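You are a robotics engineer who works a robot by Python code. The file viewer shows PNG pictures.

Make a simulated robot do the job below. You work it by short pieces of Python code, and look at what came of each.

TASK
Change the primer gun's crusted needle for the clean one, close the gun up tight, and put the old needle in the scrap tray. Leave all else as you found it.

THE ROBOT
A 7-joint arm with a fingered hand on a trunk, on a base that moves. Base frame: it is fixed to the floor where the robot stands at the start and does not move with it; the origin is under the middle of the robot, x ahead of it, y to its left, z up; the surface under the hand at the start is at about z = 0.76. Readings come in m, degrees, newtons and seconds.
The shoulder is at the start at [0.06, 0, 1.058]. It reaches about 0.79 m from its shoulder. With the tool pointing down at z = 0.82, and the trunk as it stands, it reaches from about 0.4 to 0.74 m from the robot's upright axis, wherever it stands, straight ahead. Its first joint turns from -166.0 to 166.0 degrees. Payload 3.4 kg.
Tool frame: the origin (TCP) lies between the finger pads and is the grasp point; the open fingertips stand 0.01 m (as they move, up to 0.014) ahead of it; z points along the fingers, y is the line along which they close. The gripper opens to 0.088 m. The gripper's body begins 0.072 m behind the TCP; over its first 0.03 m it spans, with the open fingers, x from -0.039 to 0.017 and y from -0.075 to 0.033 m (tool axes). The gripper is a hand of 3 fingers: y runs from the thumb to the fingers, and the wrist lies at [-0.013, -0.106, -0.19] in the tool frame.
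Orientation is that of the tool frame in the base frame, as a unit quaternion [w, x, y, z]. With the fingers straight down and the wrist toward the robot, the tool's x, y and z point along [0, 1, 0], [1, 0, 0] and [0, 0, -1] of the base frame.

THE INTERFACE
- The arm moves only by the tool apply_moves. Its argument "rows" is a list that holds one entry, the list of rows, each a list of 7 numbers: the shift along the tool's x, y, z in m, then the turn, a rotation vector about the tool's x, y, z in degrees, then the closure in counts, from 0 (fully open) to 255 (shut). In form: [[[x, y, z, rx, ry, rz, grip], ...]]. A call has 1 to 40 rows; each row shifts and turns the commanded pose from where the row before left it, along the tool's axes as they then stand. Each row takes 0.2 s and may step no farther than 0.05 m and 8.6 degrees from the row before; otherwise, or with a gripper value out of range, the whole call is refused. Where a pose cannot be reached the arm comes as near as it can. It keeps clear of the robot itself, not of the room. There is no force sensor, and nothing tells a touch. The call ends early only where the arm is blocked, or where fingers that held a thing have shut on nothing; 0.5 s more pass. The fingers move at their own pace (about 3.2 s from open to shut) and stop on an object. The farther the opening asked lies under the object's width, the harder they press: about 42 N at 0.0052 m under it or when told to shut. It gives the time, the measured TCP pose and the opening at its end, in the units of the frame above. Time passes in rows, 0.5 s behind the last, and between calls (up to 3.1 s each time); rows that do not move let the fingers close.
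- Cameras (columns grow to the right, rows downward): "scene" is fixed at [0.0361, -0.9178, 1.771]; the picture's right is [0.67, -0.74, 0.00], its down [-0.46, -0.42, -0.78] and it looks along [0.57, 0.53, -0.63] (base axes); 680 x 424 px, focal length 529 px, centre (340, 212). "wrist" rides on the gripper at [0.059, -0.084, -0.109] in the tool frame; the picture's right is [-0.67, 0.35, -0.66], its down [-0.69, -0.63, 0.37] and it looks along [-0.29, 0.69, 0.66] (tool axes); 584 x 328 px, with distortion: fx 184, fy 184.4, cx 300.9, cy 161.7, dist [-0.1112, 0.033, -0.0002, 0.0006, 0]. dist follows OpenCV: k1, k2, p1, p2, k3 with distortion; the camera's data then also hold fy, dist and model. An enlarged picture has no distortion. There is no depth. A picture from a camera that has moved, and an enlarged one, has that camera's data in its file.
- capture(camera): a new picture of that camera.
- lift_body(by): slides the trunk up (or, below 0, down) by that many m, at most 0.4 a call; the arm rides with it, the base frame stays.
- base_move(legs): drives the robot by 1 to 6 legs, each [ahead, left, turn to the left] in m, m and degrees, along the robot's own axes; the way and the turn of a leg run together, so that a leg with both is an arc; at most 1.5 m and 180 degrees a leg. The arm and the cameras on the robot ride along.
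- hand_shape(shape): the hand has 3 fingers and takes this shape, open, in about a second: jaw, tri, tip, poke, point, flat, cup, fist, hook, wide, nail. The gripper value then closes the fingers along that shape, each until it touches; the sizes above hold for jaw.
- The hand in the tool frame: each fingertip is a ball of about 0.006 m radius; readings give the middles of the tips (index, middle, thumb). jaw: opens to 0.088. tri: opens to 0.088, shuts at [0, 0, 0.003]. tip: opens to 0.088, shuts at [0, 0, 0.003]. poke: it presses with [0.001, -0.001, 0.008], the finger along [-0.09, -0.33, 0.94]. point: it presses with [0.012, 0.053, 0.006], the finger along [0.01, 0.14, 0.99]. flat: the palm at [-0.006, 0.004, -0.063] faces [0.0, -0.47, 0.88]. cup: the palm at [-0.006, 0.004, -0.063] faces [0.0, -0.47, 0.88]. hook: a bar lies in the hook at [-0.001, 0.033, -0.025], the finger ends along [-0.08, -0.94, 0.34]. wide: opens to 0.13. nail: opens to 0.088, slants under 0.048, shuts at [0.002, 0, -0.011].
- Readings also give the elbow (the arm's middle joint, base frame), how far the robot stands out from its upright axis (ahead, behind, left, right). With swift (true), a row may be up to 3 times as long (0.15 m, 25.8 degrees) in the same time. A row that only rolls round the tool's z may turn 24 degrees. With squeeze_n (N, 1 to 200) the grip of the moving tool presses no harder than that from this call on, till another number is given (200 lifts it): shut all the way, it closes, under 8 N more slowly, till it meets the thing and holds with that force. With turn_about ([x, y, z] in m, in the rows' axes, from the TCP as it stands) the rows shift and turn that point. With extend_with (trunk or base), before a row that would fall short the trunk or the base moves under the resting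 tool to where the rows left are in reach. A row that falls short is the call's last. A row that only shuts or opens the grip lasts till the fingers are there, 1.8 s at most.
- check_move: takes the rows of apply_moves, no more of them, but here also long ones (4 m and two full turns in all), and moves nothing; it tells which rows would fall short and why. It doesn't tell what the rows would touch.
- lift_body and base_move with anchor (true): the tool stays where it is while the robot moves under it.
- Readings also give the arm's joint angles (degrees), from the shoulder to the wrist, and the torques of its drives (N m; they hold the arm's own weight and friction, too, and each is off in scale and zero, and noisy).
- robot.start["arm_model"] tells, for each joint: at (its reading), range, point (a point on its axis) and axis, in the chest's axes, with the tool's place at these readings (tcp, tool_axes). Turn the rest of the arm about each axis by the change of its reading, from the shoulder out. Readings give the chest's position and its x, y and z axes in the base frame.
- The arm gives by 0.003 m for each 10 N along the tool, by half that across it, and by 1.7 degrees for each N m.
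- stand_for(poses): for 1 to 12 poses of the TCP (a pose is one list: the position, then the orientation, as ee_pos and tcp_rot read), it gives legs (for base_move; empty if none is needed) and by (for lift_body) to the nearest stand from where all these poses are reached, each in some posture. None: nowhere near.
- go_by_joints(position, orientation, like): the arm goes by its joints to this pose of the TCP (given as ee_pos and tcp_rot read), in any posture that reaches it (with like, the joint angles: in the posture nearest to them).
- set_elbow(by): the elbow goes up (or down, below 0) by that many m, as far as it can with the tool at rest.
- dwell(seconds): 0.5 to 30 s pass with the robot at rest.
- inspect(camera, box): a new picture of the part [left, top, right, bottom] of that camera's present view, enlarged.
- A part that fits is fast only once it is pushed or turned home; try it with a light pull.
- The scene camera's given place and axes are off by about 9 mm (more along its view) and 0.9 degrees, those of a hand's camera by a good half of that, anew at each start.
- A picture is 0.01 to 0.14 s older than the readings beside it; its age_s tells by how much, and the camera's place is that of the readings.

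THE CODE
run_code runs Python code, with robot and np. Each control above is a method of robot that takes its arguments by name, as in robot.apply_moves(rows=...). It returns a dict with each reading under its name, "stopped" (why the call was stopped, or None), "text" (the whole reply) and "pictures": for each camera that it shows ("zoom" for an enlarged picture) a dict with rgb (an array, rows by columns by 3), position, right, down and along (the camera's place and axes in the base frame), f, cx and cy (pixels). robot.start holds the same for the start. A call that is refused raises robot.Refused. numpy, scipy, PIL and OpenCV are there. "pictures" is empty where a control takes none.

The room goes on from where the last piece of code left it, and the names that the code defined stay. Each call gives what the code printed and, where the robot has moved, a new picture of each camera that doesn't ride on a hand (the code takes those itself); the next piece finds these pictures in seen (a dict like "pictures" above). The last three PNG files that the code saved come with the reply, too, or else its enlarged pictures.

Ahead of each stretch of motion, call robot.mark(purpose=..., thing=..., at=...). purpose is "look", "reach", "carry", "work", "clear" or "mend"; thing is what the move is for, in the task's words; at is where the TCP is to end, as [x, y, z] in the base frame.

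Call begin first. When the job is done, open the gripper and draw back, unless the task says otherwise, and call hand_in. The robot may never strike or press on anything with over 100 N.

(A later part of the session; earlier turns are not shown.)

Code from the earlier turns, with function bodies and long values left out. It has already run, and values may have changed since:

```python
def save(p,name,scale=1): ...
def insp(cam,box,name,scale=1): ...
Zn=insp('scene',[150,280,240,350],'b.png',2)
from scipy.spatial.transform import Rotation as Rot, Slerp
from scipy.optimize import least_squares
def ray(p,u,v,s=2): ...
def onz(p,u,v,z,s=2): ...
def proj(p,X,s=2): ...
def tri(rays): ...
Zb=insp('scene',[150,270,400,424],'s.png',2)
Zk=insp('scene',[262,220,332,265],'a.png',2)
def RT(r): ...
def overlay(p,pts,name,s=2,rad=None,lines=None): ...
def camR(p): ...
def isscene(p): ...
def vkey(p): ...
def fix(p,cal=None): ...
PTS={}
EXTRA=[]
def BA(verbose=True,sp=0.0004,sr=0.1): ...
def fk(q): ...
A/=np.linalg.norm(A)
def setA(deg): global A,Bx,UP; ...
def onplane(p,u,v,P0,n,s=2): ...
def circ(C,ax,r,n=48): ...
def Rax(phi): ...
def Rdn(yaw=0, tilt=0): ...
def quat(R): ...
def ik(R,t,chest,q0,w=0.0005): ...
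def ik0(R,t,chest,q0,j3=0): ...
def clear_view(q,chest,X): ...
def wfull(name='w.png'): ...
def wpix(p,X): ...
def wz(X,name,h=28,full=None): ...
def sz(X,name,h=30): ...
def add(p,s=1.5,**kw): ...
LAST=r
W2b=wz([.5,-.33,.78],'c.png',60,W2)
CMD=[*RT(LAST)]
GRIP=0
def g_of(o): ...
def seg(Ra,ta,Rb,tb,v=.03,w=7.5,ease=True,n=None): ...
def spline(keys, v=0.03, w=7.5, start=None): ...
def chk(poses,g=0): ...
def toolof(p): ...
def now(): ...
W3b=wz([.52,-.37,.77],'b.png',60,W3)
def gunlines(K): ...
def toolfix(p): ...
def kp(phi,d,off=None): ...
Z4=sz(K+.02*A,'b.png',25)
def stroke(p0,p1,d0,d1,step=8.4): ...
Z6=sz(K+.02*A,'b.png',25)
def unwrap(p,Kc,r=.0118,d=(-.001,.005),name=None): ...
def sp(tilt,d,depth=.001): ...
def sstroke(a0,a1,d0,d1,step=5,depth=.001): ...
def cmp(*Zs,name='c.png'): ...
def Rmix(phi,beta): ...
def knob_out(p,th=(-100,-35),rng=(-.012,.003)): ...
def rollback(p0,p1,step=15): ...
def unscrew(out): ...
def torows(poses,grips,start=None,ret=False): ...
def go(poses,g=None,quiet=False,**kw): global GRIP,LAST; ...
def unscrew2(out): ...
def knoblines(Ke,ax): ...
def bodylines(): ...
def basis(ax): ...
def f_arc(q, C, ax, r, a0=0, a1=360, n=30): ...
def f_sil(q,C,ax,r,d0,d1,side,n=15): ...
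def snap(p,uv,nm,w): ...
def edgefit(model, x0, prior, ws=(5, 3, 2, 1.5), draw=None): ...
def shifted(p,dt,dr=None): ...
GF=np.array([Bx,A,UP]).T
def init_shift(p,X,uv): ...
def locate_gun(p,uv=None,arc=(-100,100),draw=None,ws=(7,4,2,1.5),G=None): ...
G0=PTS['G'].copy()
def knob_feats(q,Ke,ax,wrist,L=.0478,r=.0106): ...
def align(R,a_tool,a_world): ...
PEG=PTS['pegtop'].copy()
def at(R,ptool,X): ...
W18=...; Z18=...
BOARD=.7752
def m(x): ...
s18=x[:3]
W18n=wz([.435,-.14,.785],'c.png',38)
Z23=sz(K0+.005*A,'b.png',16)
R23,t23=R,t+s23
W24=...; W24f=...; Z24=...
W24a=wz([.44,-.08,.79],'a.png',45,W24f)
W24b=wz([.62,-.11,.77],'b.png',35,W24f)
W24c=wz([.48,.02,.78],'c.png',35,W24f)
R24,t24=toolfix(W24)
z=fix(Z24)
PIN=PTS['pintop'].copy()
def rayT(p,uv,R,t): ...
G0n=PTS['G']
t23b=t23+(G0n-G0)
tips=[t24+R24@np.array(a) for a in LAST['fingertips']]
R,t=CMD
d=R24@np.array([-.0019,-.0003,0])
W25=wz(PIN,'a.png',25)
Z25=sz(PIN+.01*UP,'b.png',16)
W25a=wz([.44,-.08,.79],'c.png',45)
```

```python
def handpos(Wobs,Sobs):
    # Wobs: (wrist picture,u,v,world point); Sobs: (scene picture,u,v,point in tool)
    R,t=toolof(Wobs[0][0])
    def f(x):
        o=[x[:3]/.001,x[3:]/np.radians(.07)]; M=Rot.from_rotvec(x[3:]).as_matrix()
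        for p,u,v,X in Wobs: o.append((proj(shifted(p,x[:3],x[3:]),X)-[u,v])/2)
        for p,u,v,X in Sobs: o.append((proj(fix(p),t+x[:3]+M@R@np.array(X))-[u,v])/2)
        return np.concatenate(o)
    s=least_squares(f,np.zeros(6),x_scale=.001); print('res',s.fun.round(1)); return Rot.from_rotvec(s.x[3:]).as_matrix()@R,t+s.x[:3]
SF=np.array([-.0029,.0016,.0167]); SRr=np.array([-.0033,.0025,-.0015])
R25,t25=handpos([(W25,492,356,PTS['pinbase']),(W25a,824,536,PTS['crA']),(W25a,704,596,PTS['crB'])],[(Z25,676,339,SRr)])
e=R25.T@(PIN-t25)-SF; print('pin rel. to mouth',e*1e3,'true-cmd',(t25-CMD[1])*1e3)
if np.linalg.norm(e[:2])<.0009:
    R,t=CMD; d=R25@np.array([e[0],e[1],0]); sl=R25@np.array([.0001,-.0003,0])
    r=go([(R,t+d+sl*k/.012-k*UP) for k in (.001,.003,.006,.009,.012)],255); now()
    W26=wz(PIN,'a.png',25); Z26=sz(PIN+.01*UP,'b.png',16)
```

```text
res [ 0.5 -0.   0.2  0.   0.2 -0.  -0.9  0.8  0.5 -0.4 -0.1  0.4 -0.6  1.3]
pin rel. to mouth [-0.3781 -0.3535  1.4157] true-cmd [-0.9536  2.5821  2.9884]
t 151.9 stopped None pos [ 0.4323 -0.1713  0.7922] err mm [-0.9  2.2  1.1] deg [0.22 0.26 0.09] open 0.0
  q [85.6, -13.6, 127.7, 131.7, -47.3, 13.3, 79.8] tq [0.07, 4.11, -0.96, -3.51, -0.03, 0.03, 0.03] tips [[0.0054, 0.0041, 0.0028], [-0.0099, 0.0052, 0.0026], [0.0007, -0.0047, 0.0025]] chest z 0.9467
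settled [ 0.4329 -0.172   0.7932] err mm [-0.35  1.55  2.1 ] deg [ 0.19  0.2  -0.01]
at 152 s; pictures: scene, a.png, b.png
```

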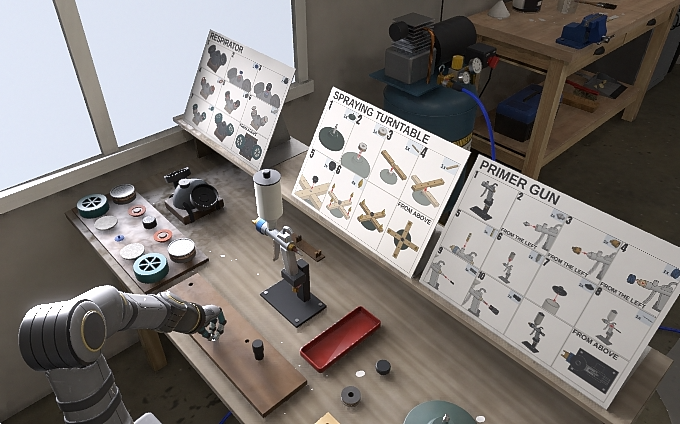

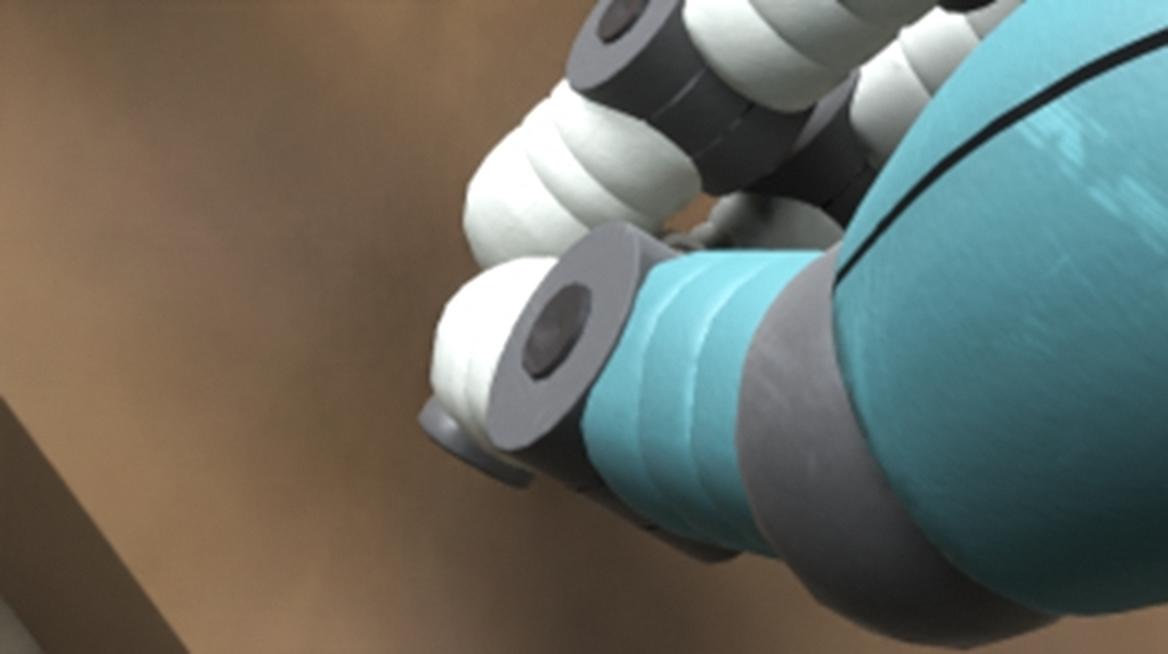

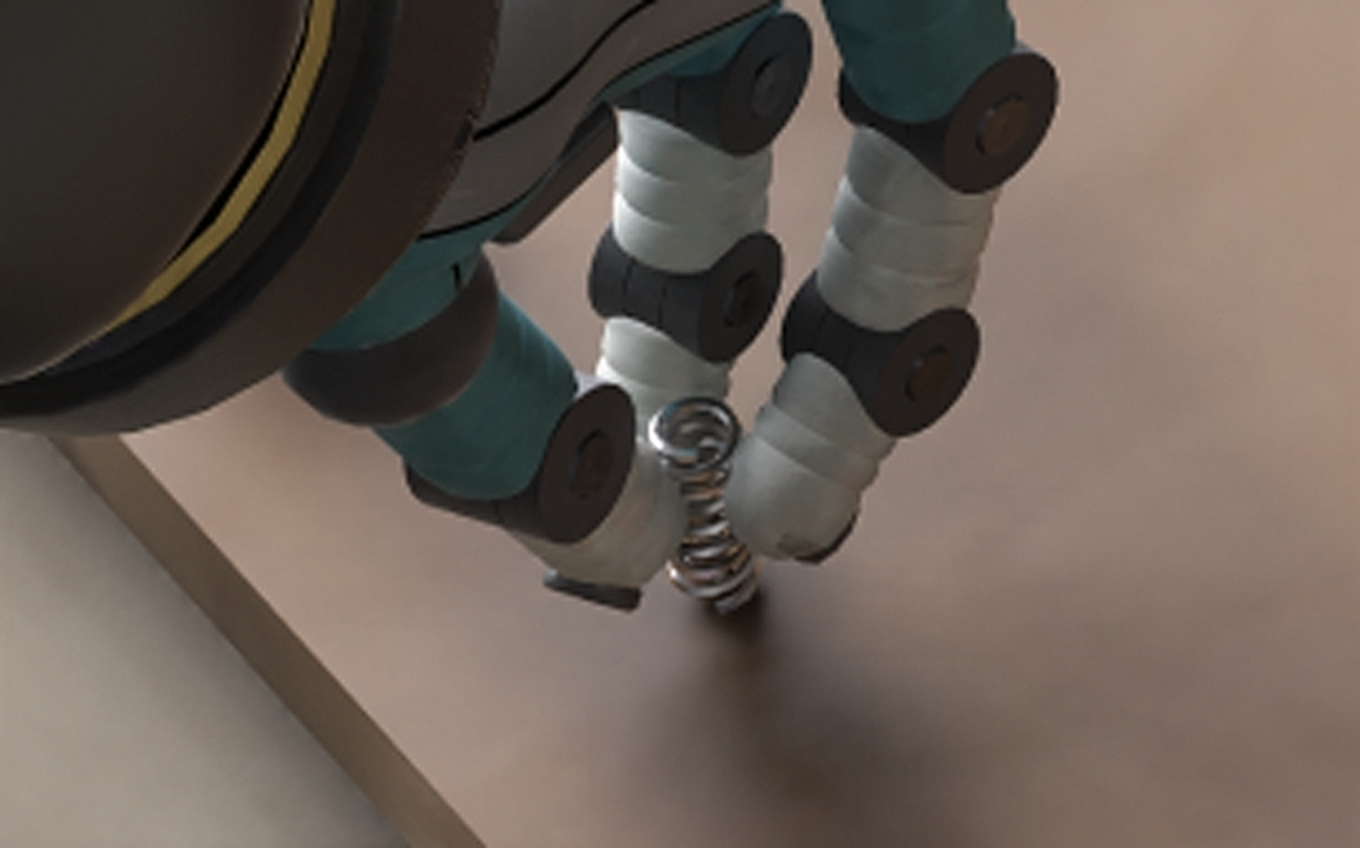

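```python
G0=PTS['G'].copy(); K0=G0-.05*A; BOARD=.776
TIGHT=np.mean([knob_out(z) for z in (Zk,Z4,Z6)])
SPRINGPOSE=(CMD[0].copy(),CMD[1].copy())
R,t=CMD
robot.mark(purpose='clear',thing="needle spring",at=[float(a) for a in t+.03*UP])
r=go([(R,t),(R,t+.005*UP),(R,t+.016*UP),(R,t+.03*UP)],g_of(.022),quiet=True); now()
Z27=sz(PIN+.01*UP,'c.png',16); W27=wz(PIN,'s.png',25)
tg=sp(0,.010,.002)
robot.mark(purpose='reach',thing="crusted needle",at=[float(a) for a in sp(0,.0285,.002)[1]])
keys=[(Rdn(13),CMD[1]+[.008,-.008,.04]),(Rdn(3),np.array([.575,-.295,.965])),(Rdn(0),tg[1]-.035*A+.003*UP),(Rdn(0),tg[1]-.016*A),tg]
p=spline(keys,v=.025,w=7.5); print(len(p)); c=chk(p+[sp(0,.0285,.002),sp(0,-.11,.002)])
if 'every row is in reach' in c['text']:
    r=go(p,g_of(.022)); R,t=now(); W28=wz(K0+.03*A,'a.png',35); Z28=sz(K0+.02*A,'b.png',22)
zb=fix(Zb); w2b=fix(W2b); w3b=fix(W3b)
TR=[tri([ray(zb,*a),ray(w2b,*b)]) for a,b in [((818,445),(726,256)),((926,546),(855,367)),((1254,293),(1166,105)),((1143,207),(1074,17))]]; print(TR)
```

```text
settled [ 0.4344 -0.1709  0.8226] err mm [1.2  2.66 1.49] deg [0.25 0.3  0.05]
15
every row is in reach
fingertips at the last pose, as now bent (base frame): [[0.65, -0.381, 0.958], [0.649, -0.396, 0.957], [0.615, -0.383, 0.96]]
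t 158.0 stopped None pos [ 0.6422 -0.2648  0.9629] err mm [-0.4  1.4  0.7] deg [ 0.49  0.3  -0.24] open 0.0223
  q [21.4, 32.5, 58.3, 78.7, -54.8, 57.2, 50.6] tq [0.43, -9.78, 2.97, -4.68, -0.18, -0.24, 0.01] tips [[0.0047, 0.0164, 0.0018], [-0.0098, 0.0169, 0.0036], [0.0005, -0.0177, 0.0016]] chest z 0.9464
settled [ 0.6414 -0.2653  0.9632] err mm [-1.15  0.96  1.02] deg [ 0.31  0.23 -0.1 ]
[(array([ 0.5464, -0.3466,  0.7837]), [0.0004235288509195632, 0.000423528850919413]), (array([ 0.5425, -0.4116,  0.7786]), [0.0011842342957726398, 0.0011842342957725594]), (array([ 0.739 , -0.4271,  0.7749]), [0.0003136828577902002, 0.0003136828577902318]), (array([ 0.742 , -0.3589,  0.7765]), [0.0013860139813038892, 0.0013860139813037335])]
at 158 s; pictures: scene, s.png, a.png, b.png
```

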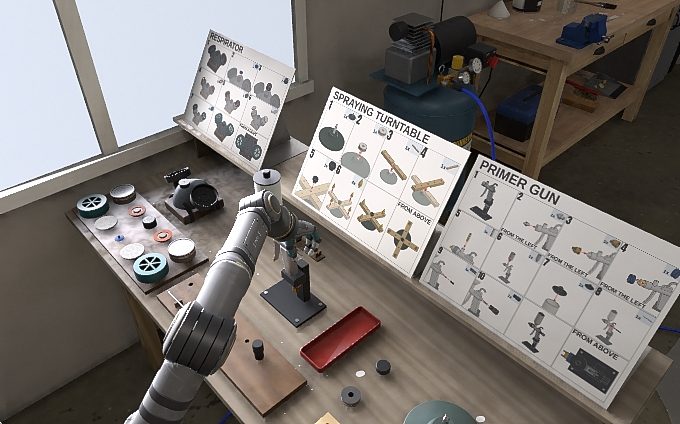

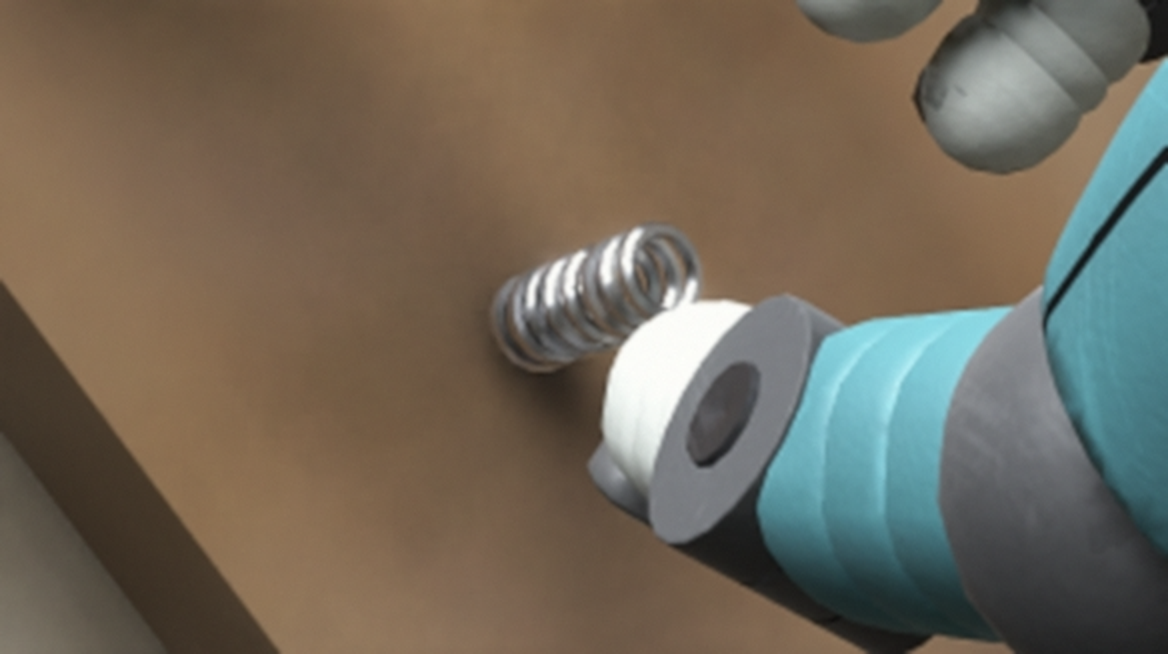

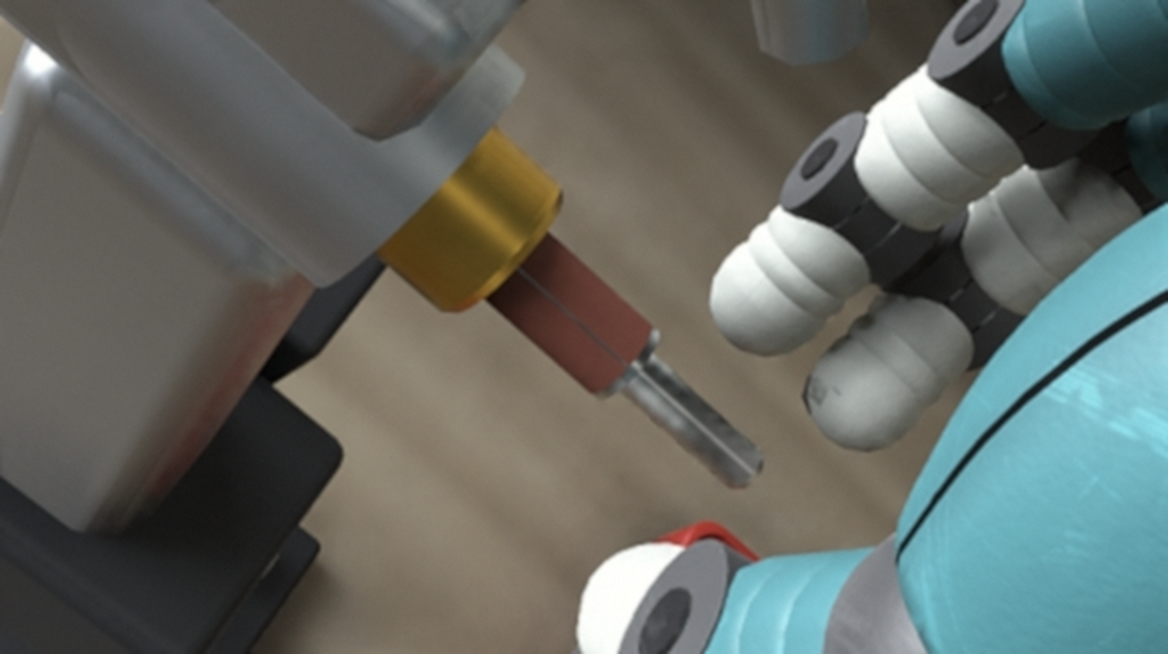

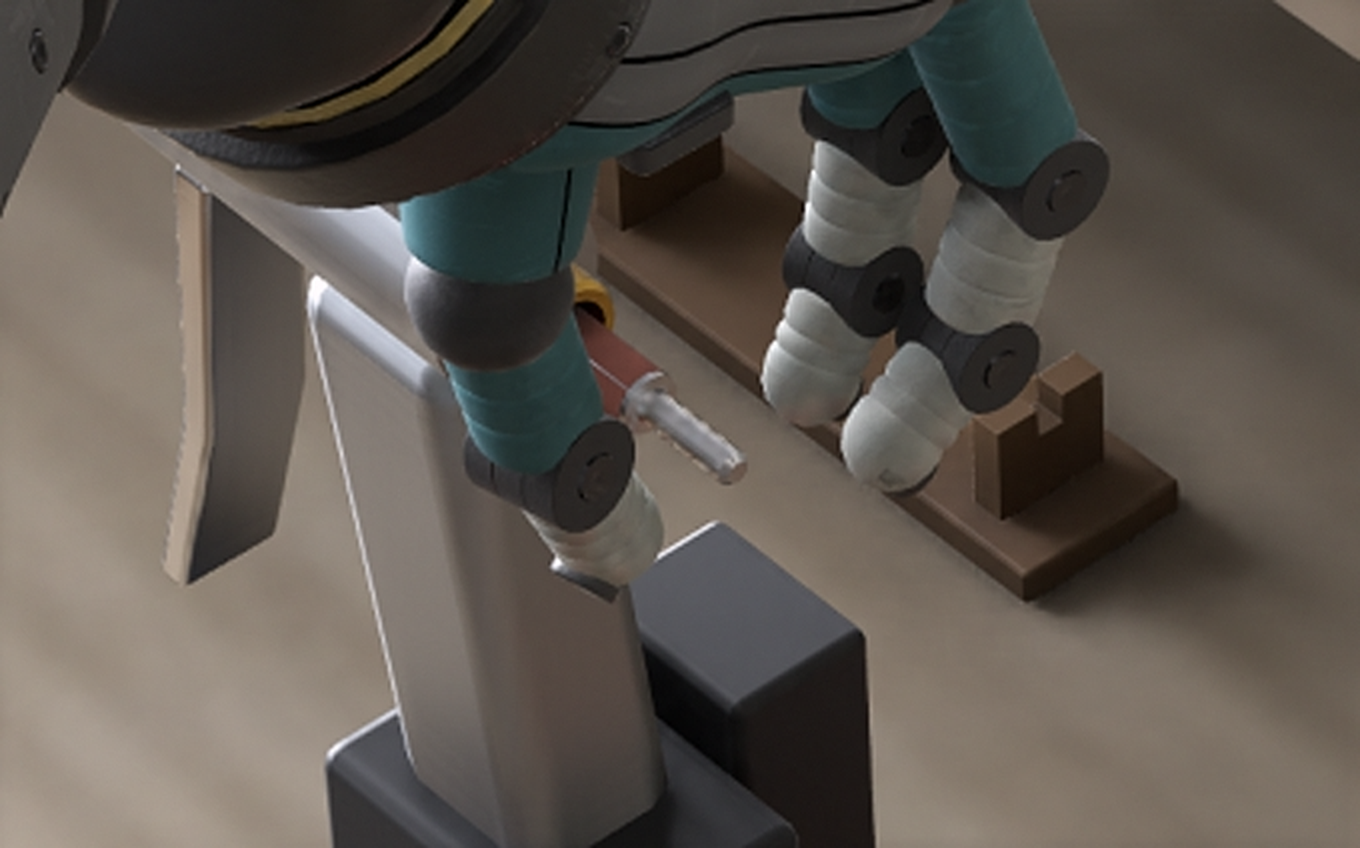

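```python
TAIL=K0+GF@np.array([.0001,.0098,-.0005])
def boss_feats(q,G=None):
    G=G0 if G is None else G
    return [f_arc(q,G,A,.01245,-88,88,30),f_sil(q,G,A,.0073,-.002,-.0085,1,10),f_sil(q,G,A,.0073,-.002,-.0085,-1,10)]
def locate_side(p,draw=None,ws=(8,5,3,2,1.5),x0=(0,0,0)):
    def m(x):
        q=shifted(p,x); return [(p,q,boss_feats(q))]
    x,sd=edgefit(m,x0,[.0007]*3,ws=ws,draw=[draw]); R,t=toolof(p); return R,t+x,x
R28,t28,s28=locate_side(W28,'c.png'); e1=t28-CMD[1]
Rr,tt=handpos([(W28,749,475,TAIL)],[(Z28,886,447,[-.0092,.0168,.0033]),(Z28,808,383,[.005,.0168,.0028])]); e2=tt-CMD[1]
print(GF.T@e1*1e3,GF.T@e2*1e3)
CMD[1]=CMD[1]+(e1+e2)/2; CMD[0]=Rot.from_rotvec([.3,.2,-.1],degrees=True).as_matrix()@CMD[0]
def npose(d,tilt=0): 
    R,t=sp(tilt,d,.0025); return R,t-.0003*UP+.0003*Bx
p=[npose(d) for d in (.016,.023,.028)]
r=go(p+[p[-1]]*3,[GRIP]*4+[255]*2,squeeze_n=15)
now(); W29=wz(K0+.03*A,'a.png',35); Z29=sz(K0+.02*A,'b.png',22)
```

```text
res [ 1.   0.  -0.8  0.   0.2 -0.   1.5 -2.1  1.  -1.6  0.8 -1.2]
[-0.3186  1.0159  1.0193] [-0.246   0.9757  0.1956]
t 160.8 stopped None pos [ 0.6457 -0.2473  0.9629] err mm [1.4 1.  0.5] deg [-0.   -0.16 -0.08] open 0.0018
  q [17.2, 33.8, 56.8, 76.3, -56.5, 58.7, 52.3] tq [0.11, -9.75, 2.79, -5.13, -0.32, -0.22, 0.02] tips [[0.0039, 0.0073, 0.0026], [-0.0089, 0.0048, 0.003], [-0.0004, -0.008, 0.0036]] chest z 0.9464
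settled [ 0.6448 -0.2491  0.9643] err mm [ 0.5  -0.77  1.83] deg [-0.03 -0.08 -0.06]
at 161 s; pictures: scene, c.png, a.png, b.png
```

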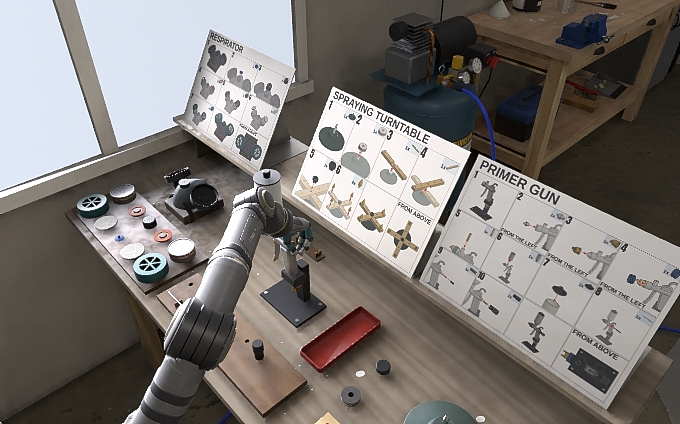

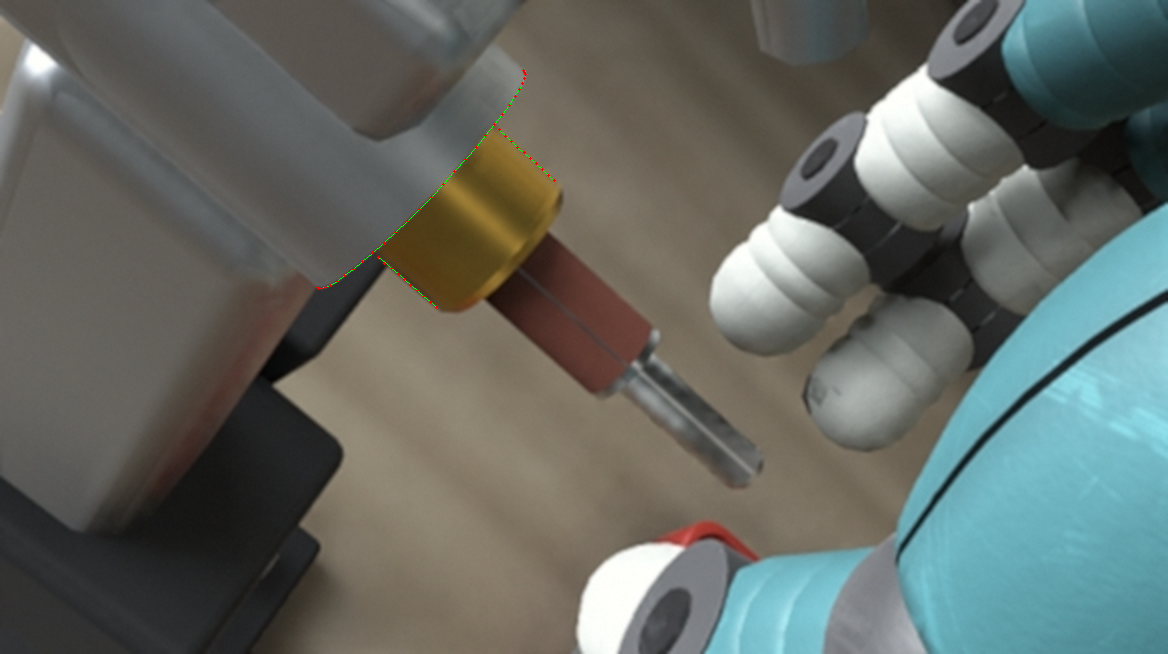

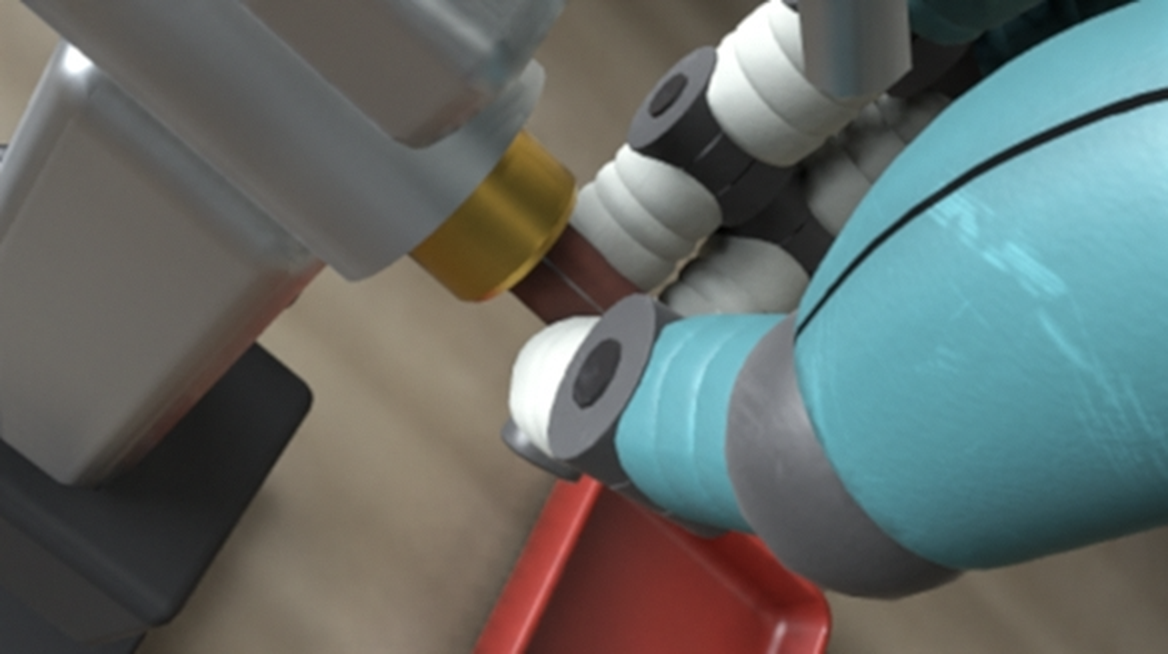

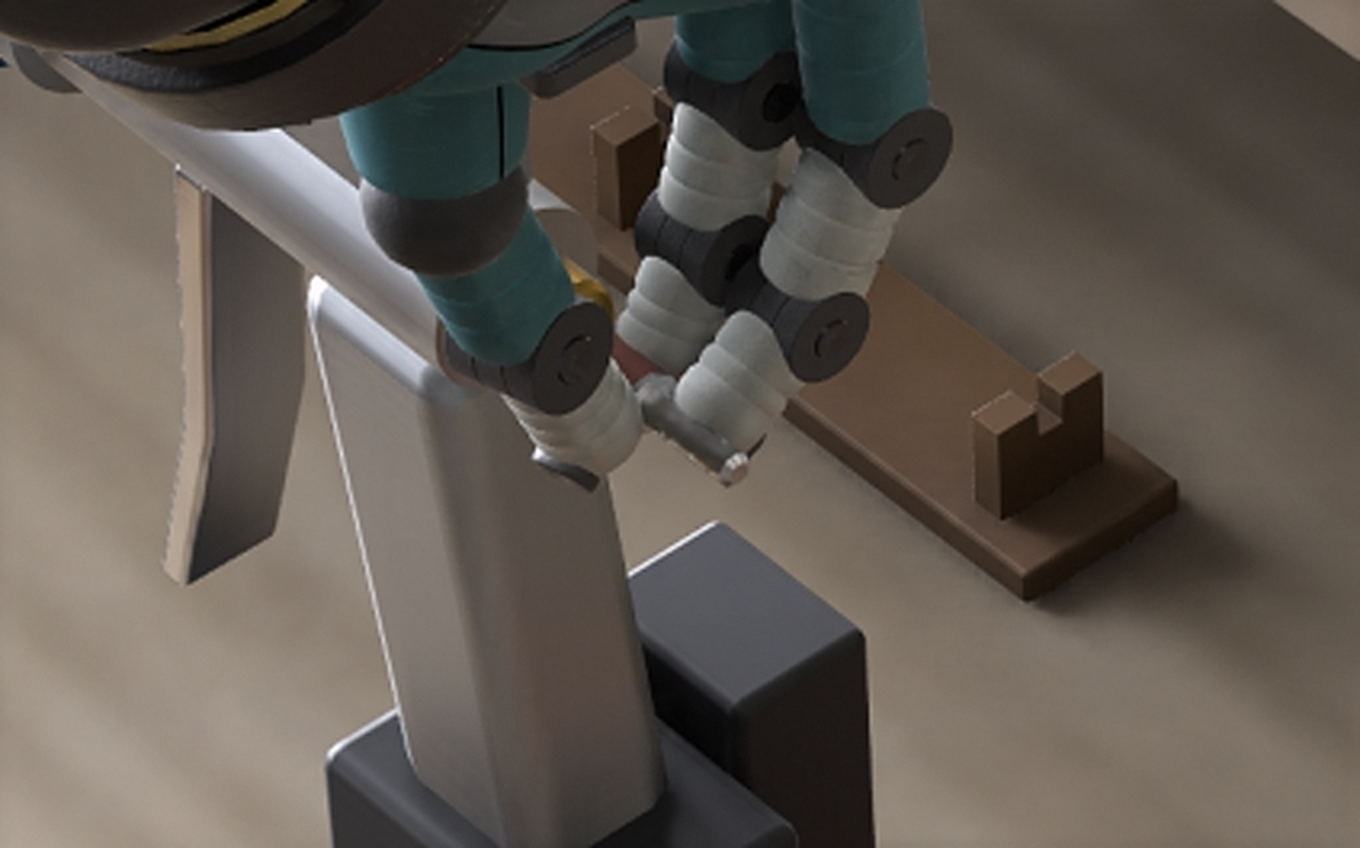

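```python
robot.mark(purpose='work',thing="crusted needle",at=[float(a) for a in npose(-.105)[1]])
r=go([npose(d) for d in (.0265,.024,.021,.017,.012,.008)],255)
now(); W30=wz(K0+.03*A,'a.png',35); Z30=sz(K0+.02*A,'b.png',22); R,t,s=locate_side(W30); print(GF.T@(t-CMD[1])*1e3)
```

```text
t 162.4 stopped None pos [ 0.6441 -0.2672  0.9616] err mm [ 1.5  1.  -0.8] deg [-0.08 -0.08 -0.08] open 0.0017
  q [22.7, 32.8, 59.7, 79.3, -56.2, 57.1, 51.0] tq [0.52, -9.61, 2.97, -4.8, -0.25, -0.23, -0.01] tips [[0.0039, 0.0073, 0.0026], [-0.0089, 0.0048, 0.003], [-0.0004, -0.008, 0.0036]] chest z 0.9468
settled [ 0.6433 -0.2688  0.962 ] err mm [ 0.62 -0.55 -0.48] deg [ 0.03  0.01 -0.09]
[ 0.7333 -0.6317 -0.0293]
at 162 s; pictures: scene, a.png, b.png
```

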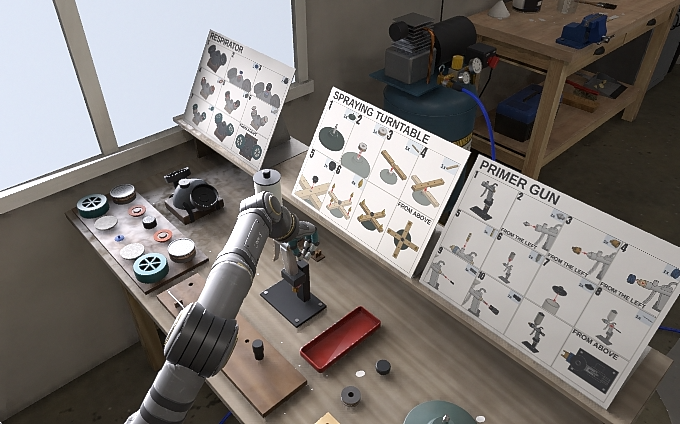

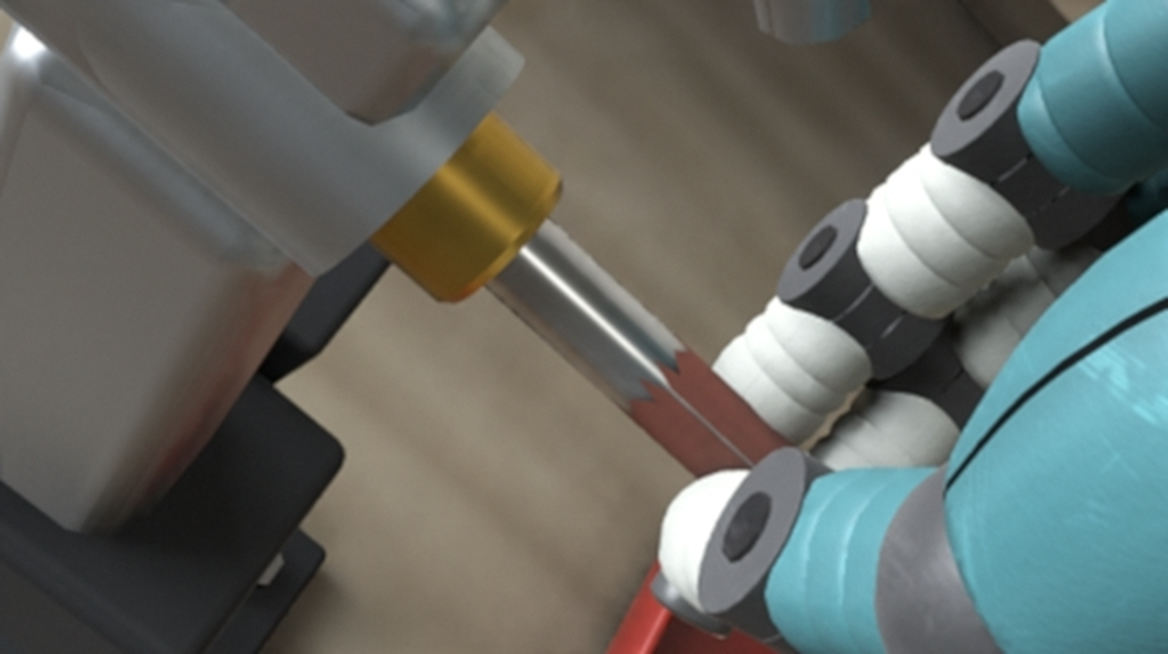

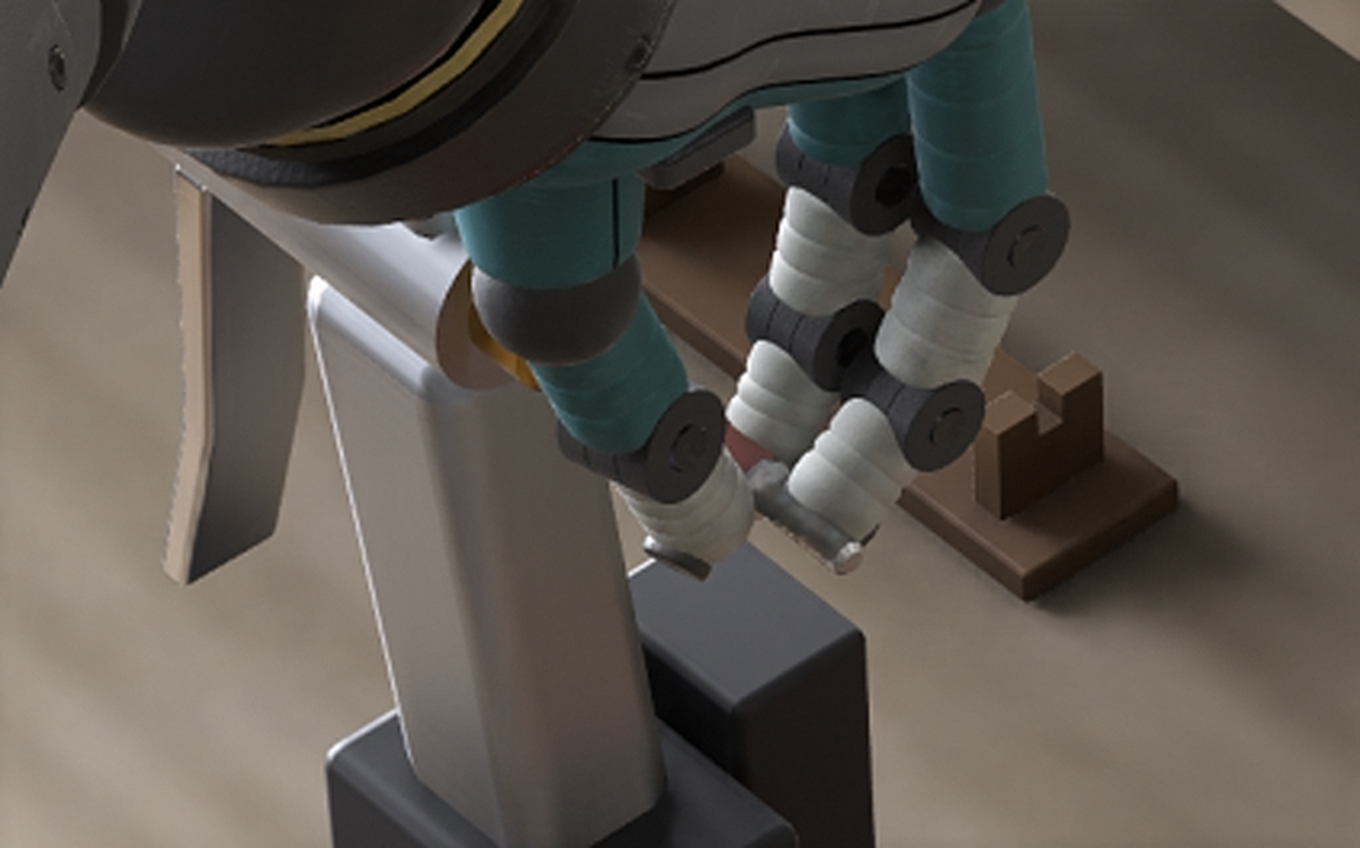

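```python
CMD[1]=CMD[1]+.0005*Bx
r=go(seg(*CMD,*npose(-.098),v=.011),255)
now(); W31f=wfull('c.png'); W31=wz(K0-.02*A,'a.png',70,W31f); Z31=sz(K0-.04*A,'b.png',35)
```

```text
t 165.0 stopped None pos [ 0.6351 -0.3736  0.9621] err mm [ 1.1  0.3 -0.3] deg [-0.08 -0.08 -0.08] open 0.001
  q [46.2, 27.3, 66.7, 88.8, -47.0, 48.8, 37.3] tq [-0.29, -7.0, 2.5, -5.53, -0.21, -0.23, -0.03] tips [[0.0051, 0.0073, 0.0024], [-0.0099, 0.0055, 0.0033], [-0.0004, -0.008, 0.0036]] chest z 0.9465
settled [ 0.6333 -0.3737  0.963 ] err mm [-0.64  0.23  0.57] deg [ 0.08 -0.14 -0.12]
at 165 s; pictures: scene, c.png, a.png, b.png
```

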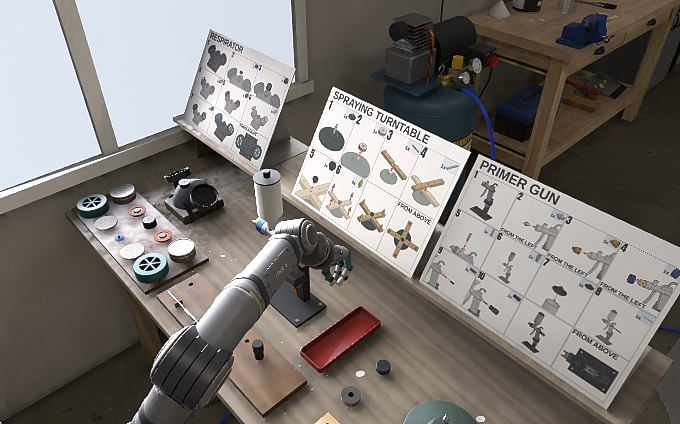

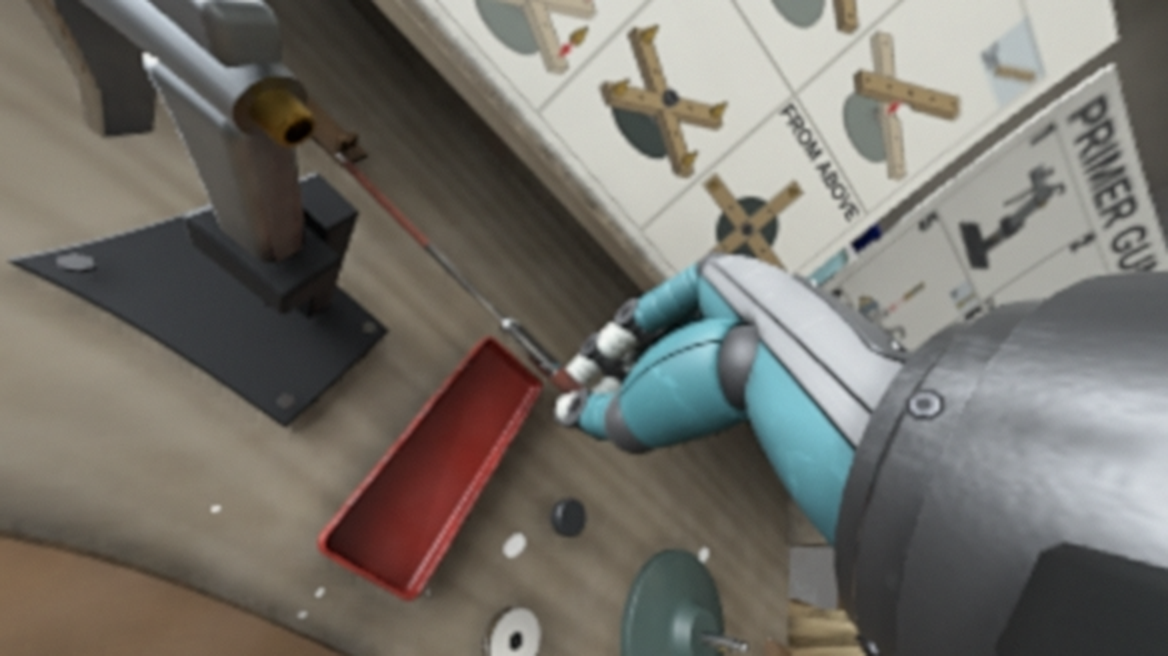

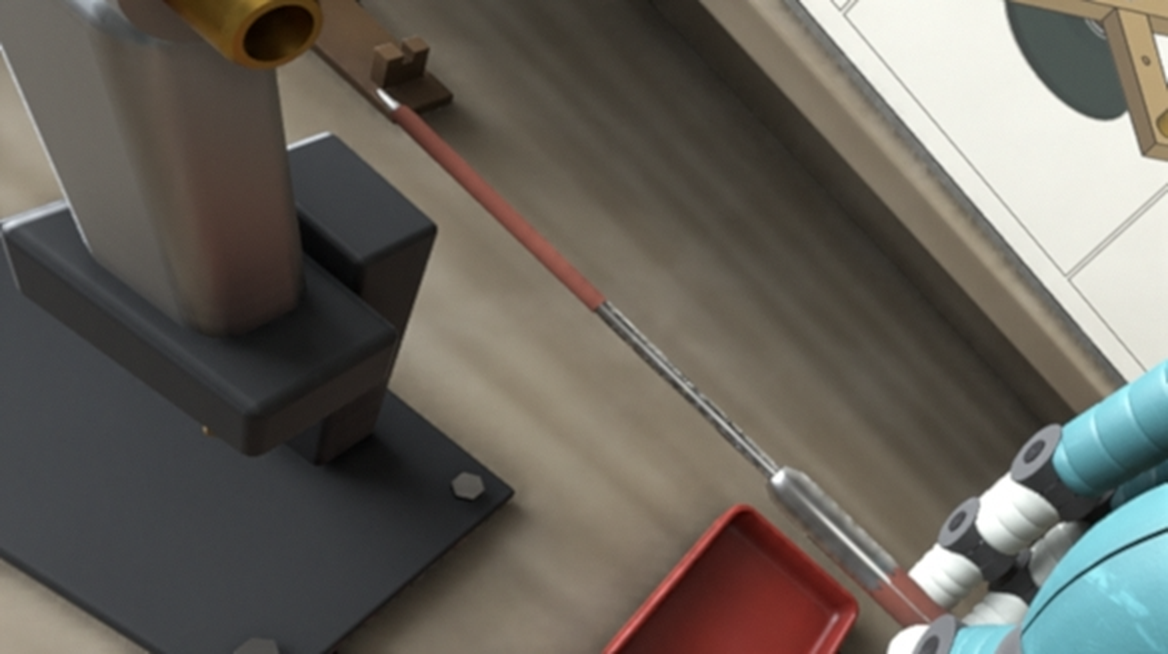

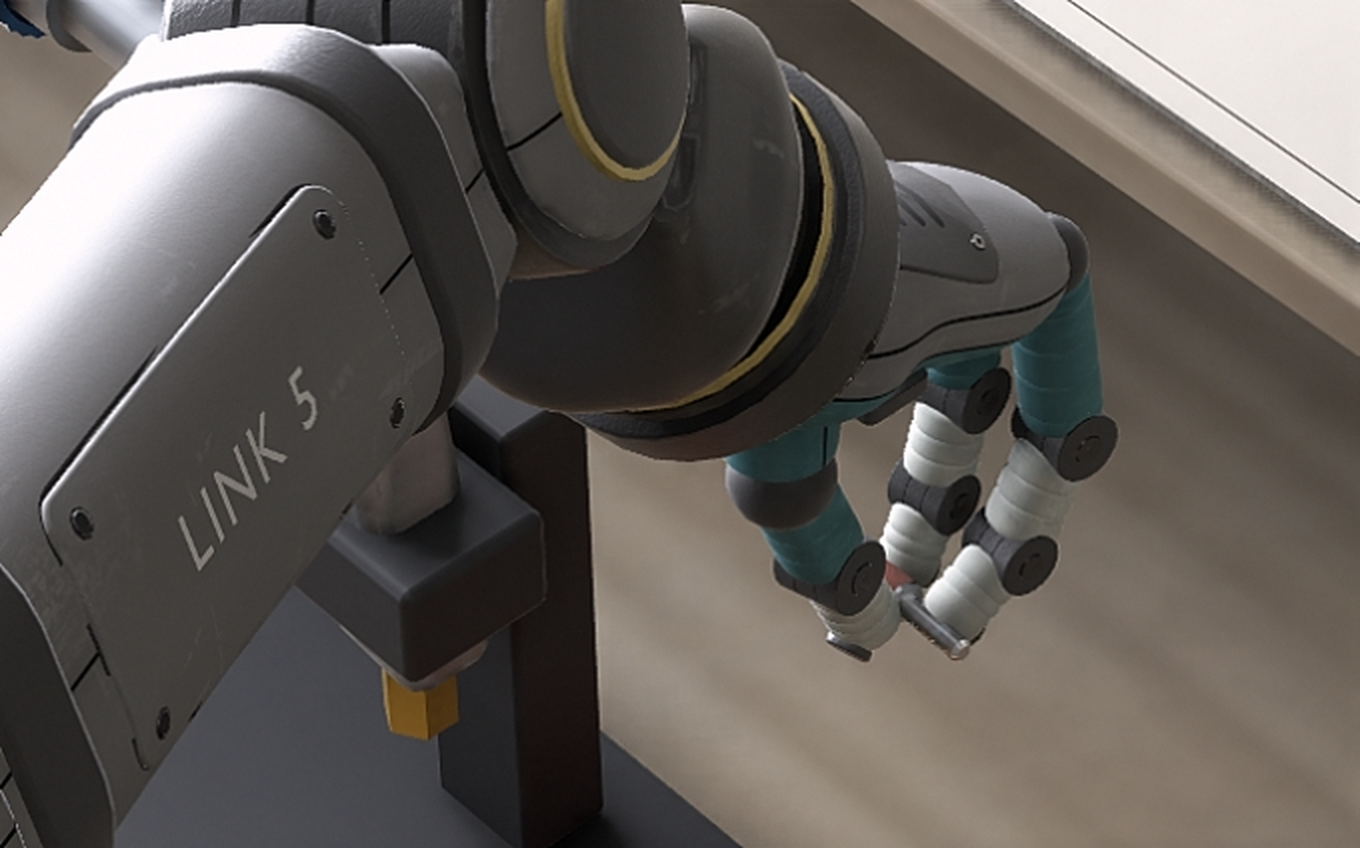

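```python
W31t=wz([.63,-.385,.77],'a.png',75,W31f); W31g=wz(G0-.01*A,'b.png',30,W31f)
TC=np.array([.6425,-.3865,.778])
def rect(C,a,b): return [C+Bx*a*i+A*b*j for i,j in ((1,1),(1,-1),(-1,-1),(-1,1),(1,1))]
L=[rect(TC,.1,.036),rect(TC-.0155*UP,.096,.032)]
overlay(fix(W31t),[],'a.png',lines=L); overlay(fix(Zb),[],'c.png',lines=L)
Rt=Rdn(82)@Rot.from_euler('y',-2,degrees=True).as_matrix(); print(Rt[:,0])
tt=TC+.052*Bx-.003*A; tt[2]=.7745
S=Slerp([0,1],Rot.from_matrix([CMD[0],Rt]))
keys=[(S(.35).as_matrix(),CMD[1]+[.012,-.008,-.025]),(S(.97).as_matrix(),tt+[-.002,0,.05]),(Rt,tt+.018*UP)]
p=spline(keys,v=.025,w=7.5)+[(Rt,tt+.009*UP),(Rt,tt+.003*UP),(Rt,tt)]; c=chk(p)
```

```text
[-0.9749  0.2197 -0.0349]
every row is in reach
fingertips at the last pose, as now bent (base frame): [[0.691, -0.385, 0.771], [0.705, -0.39, 0.771], [0.692, -0.401, 0.771]]
at 165 s; pictures: scene, b.png, a.png, c.png
```

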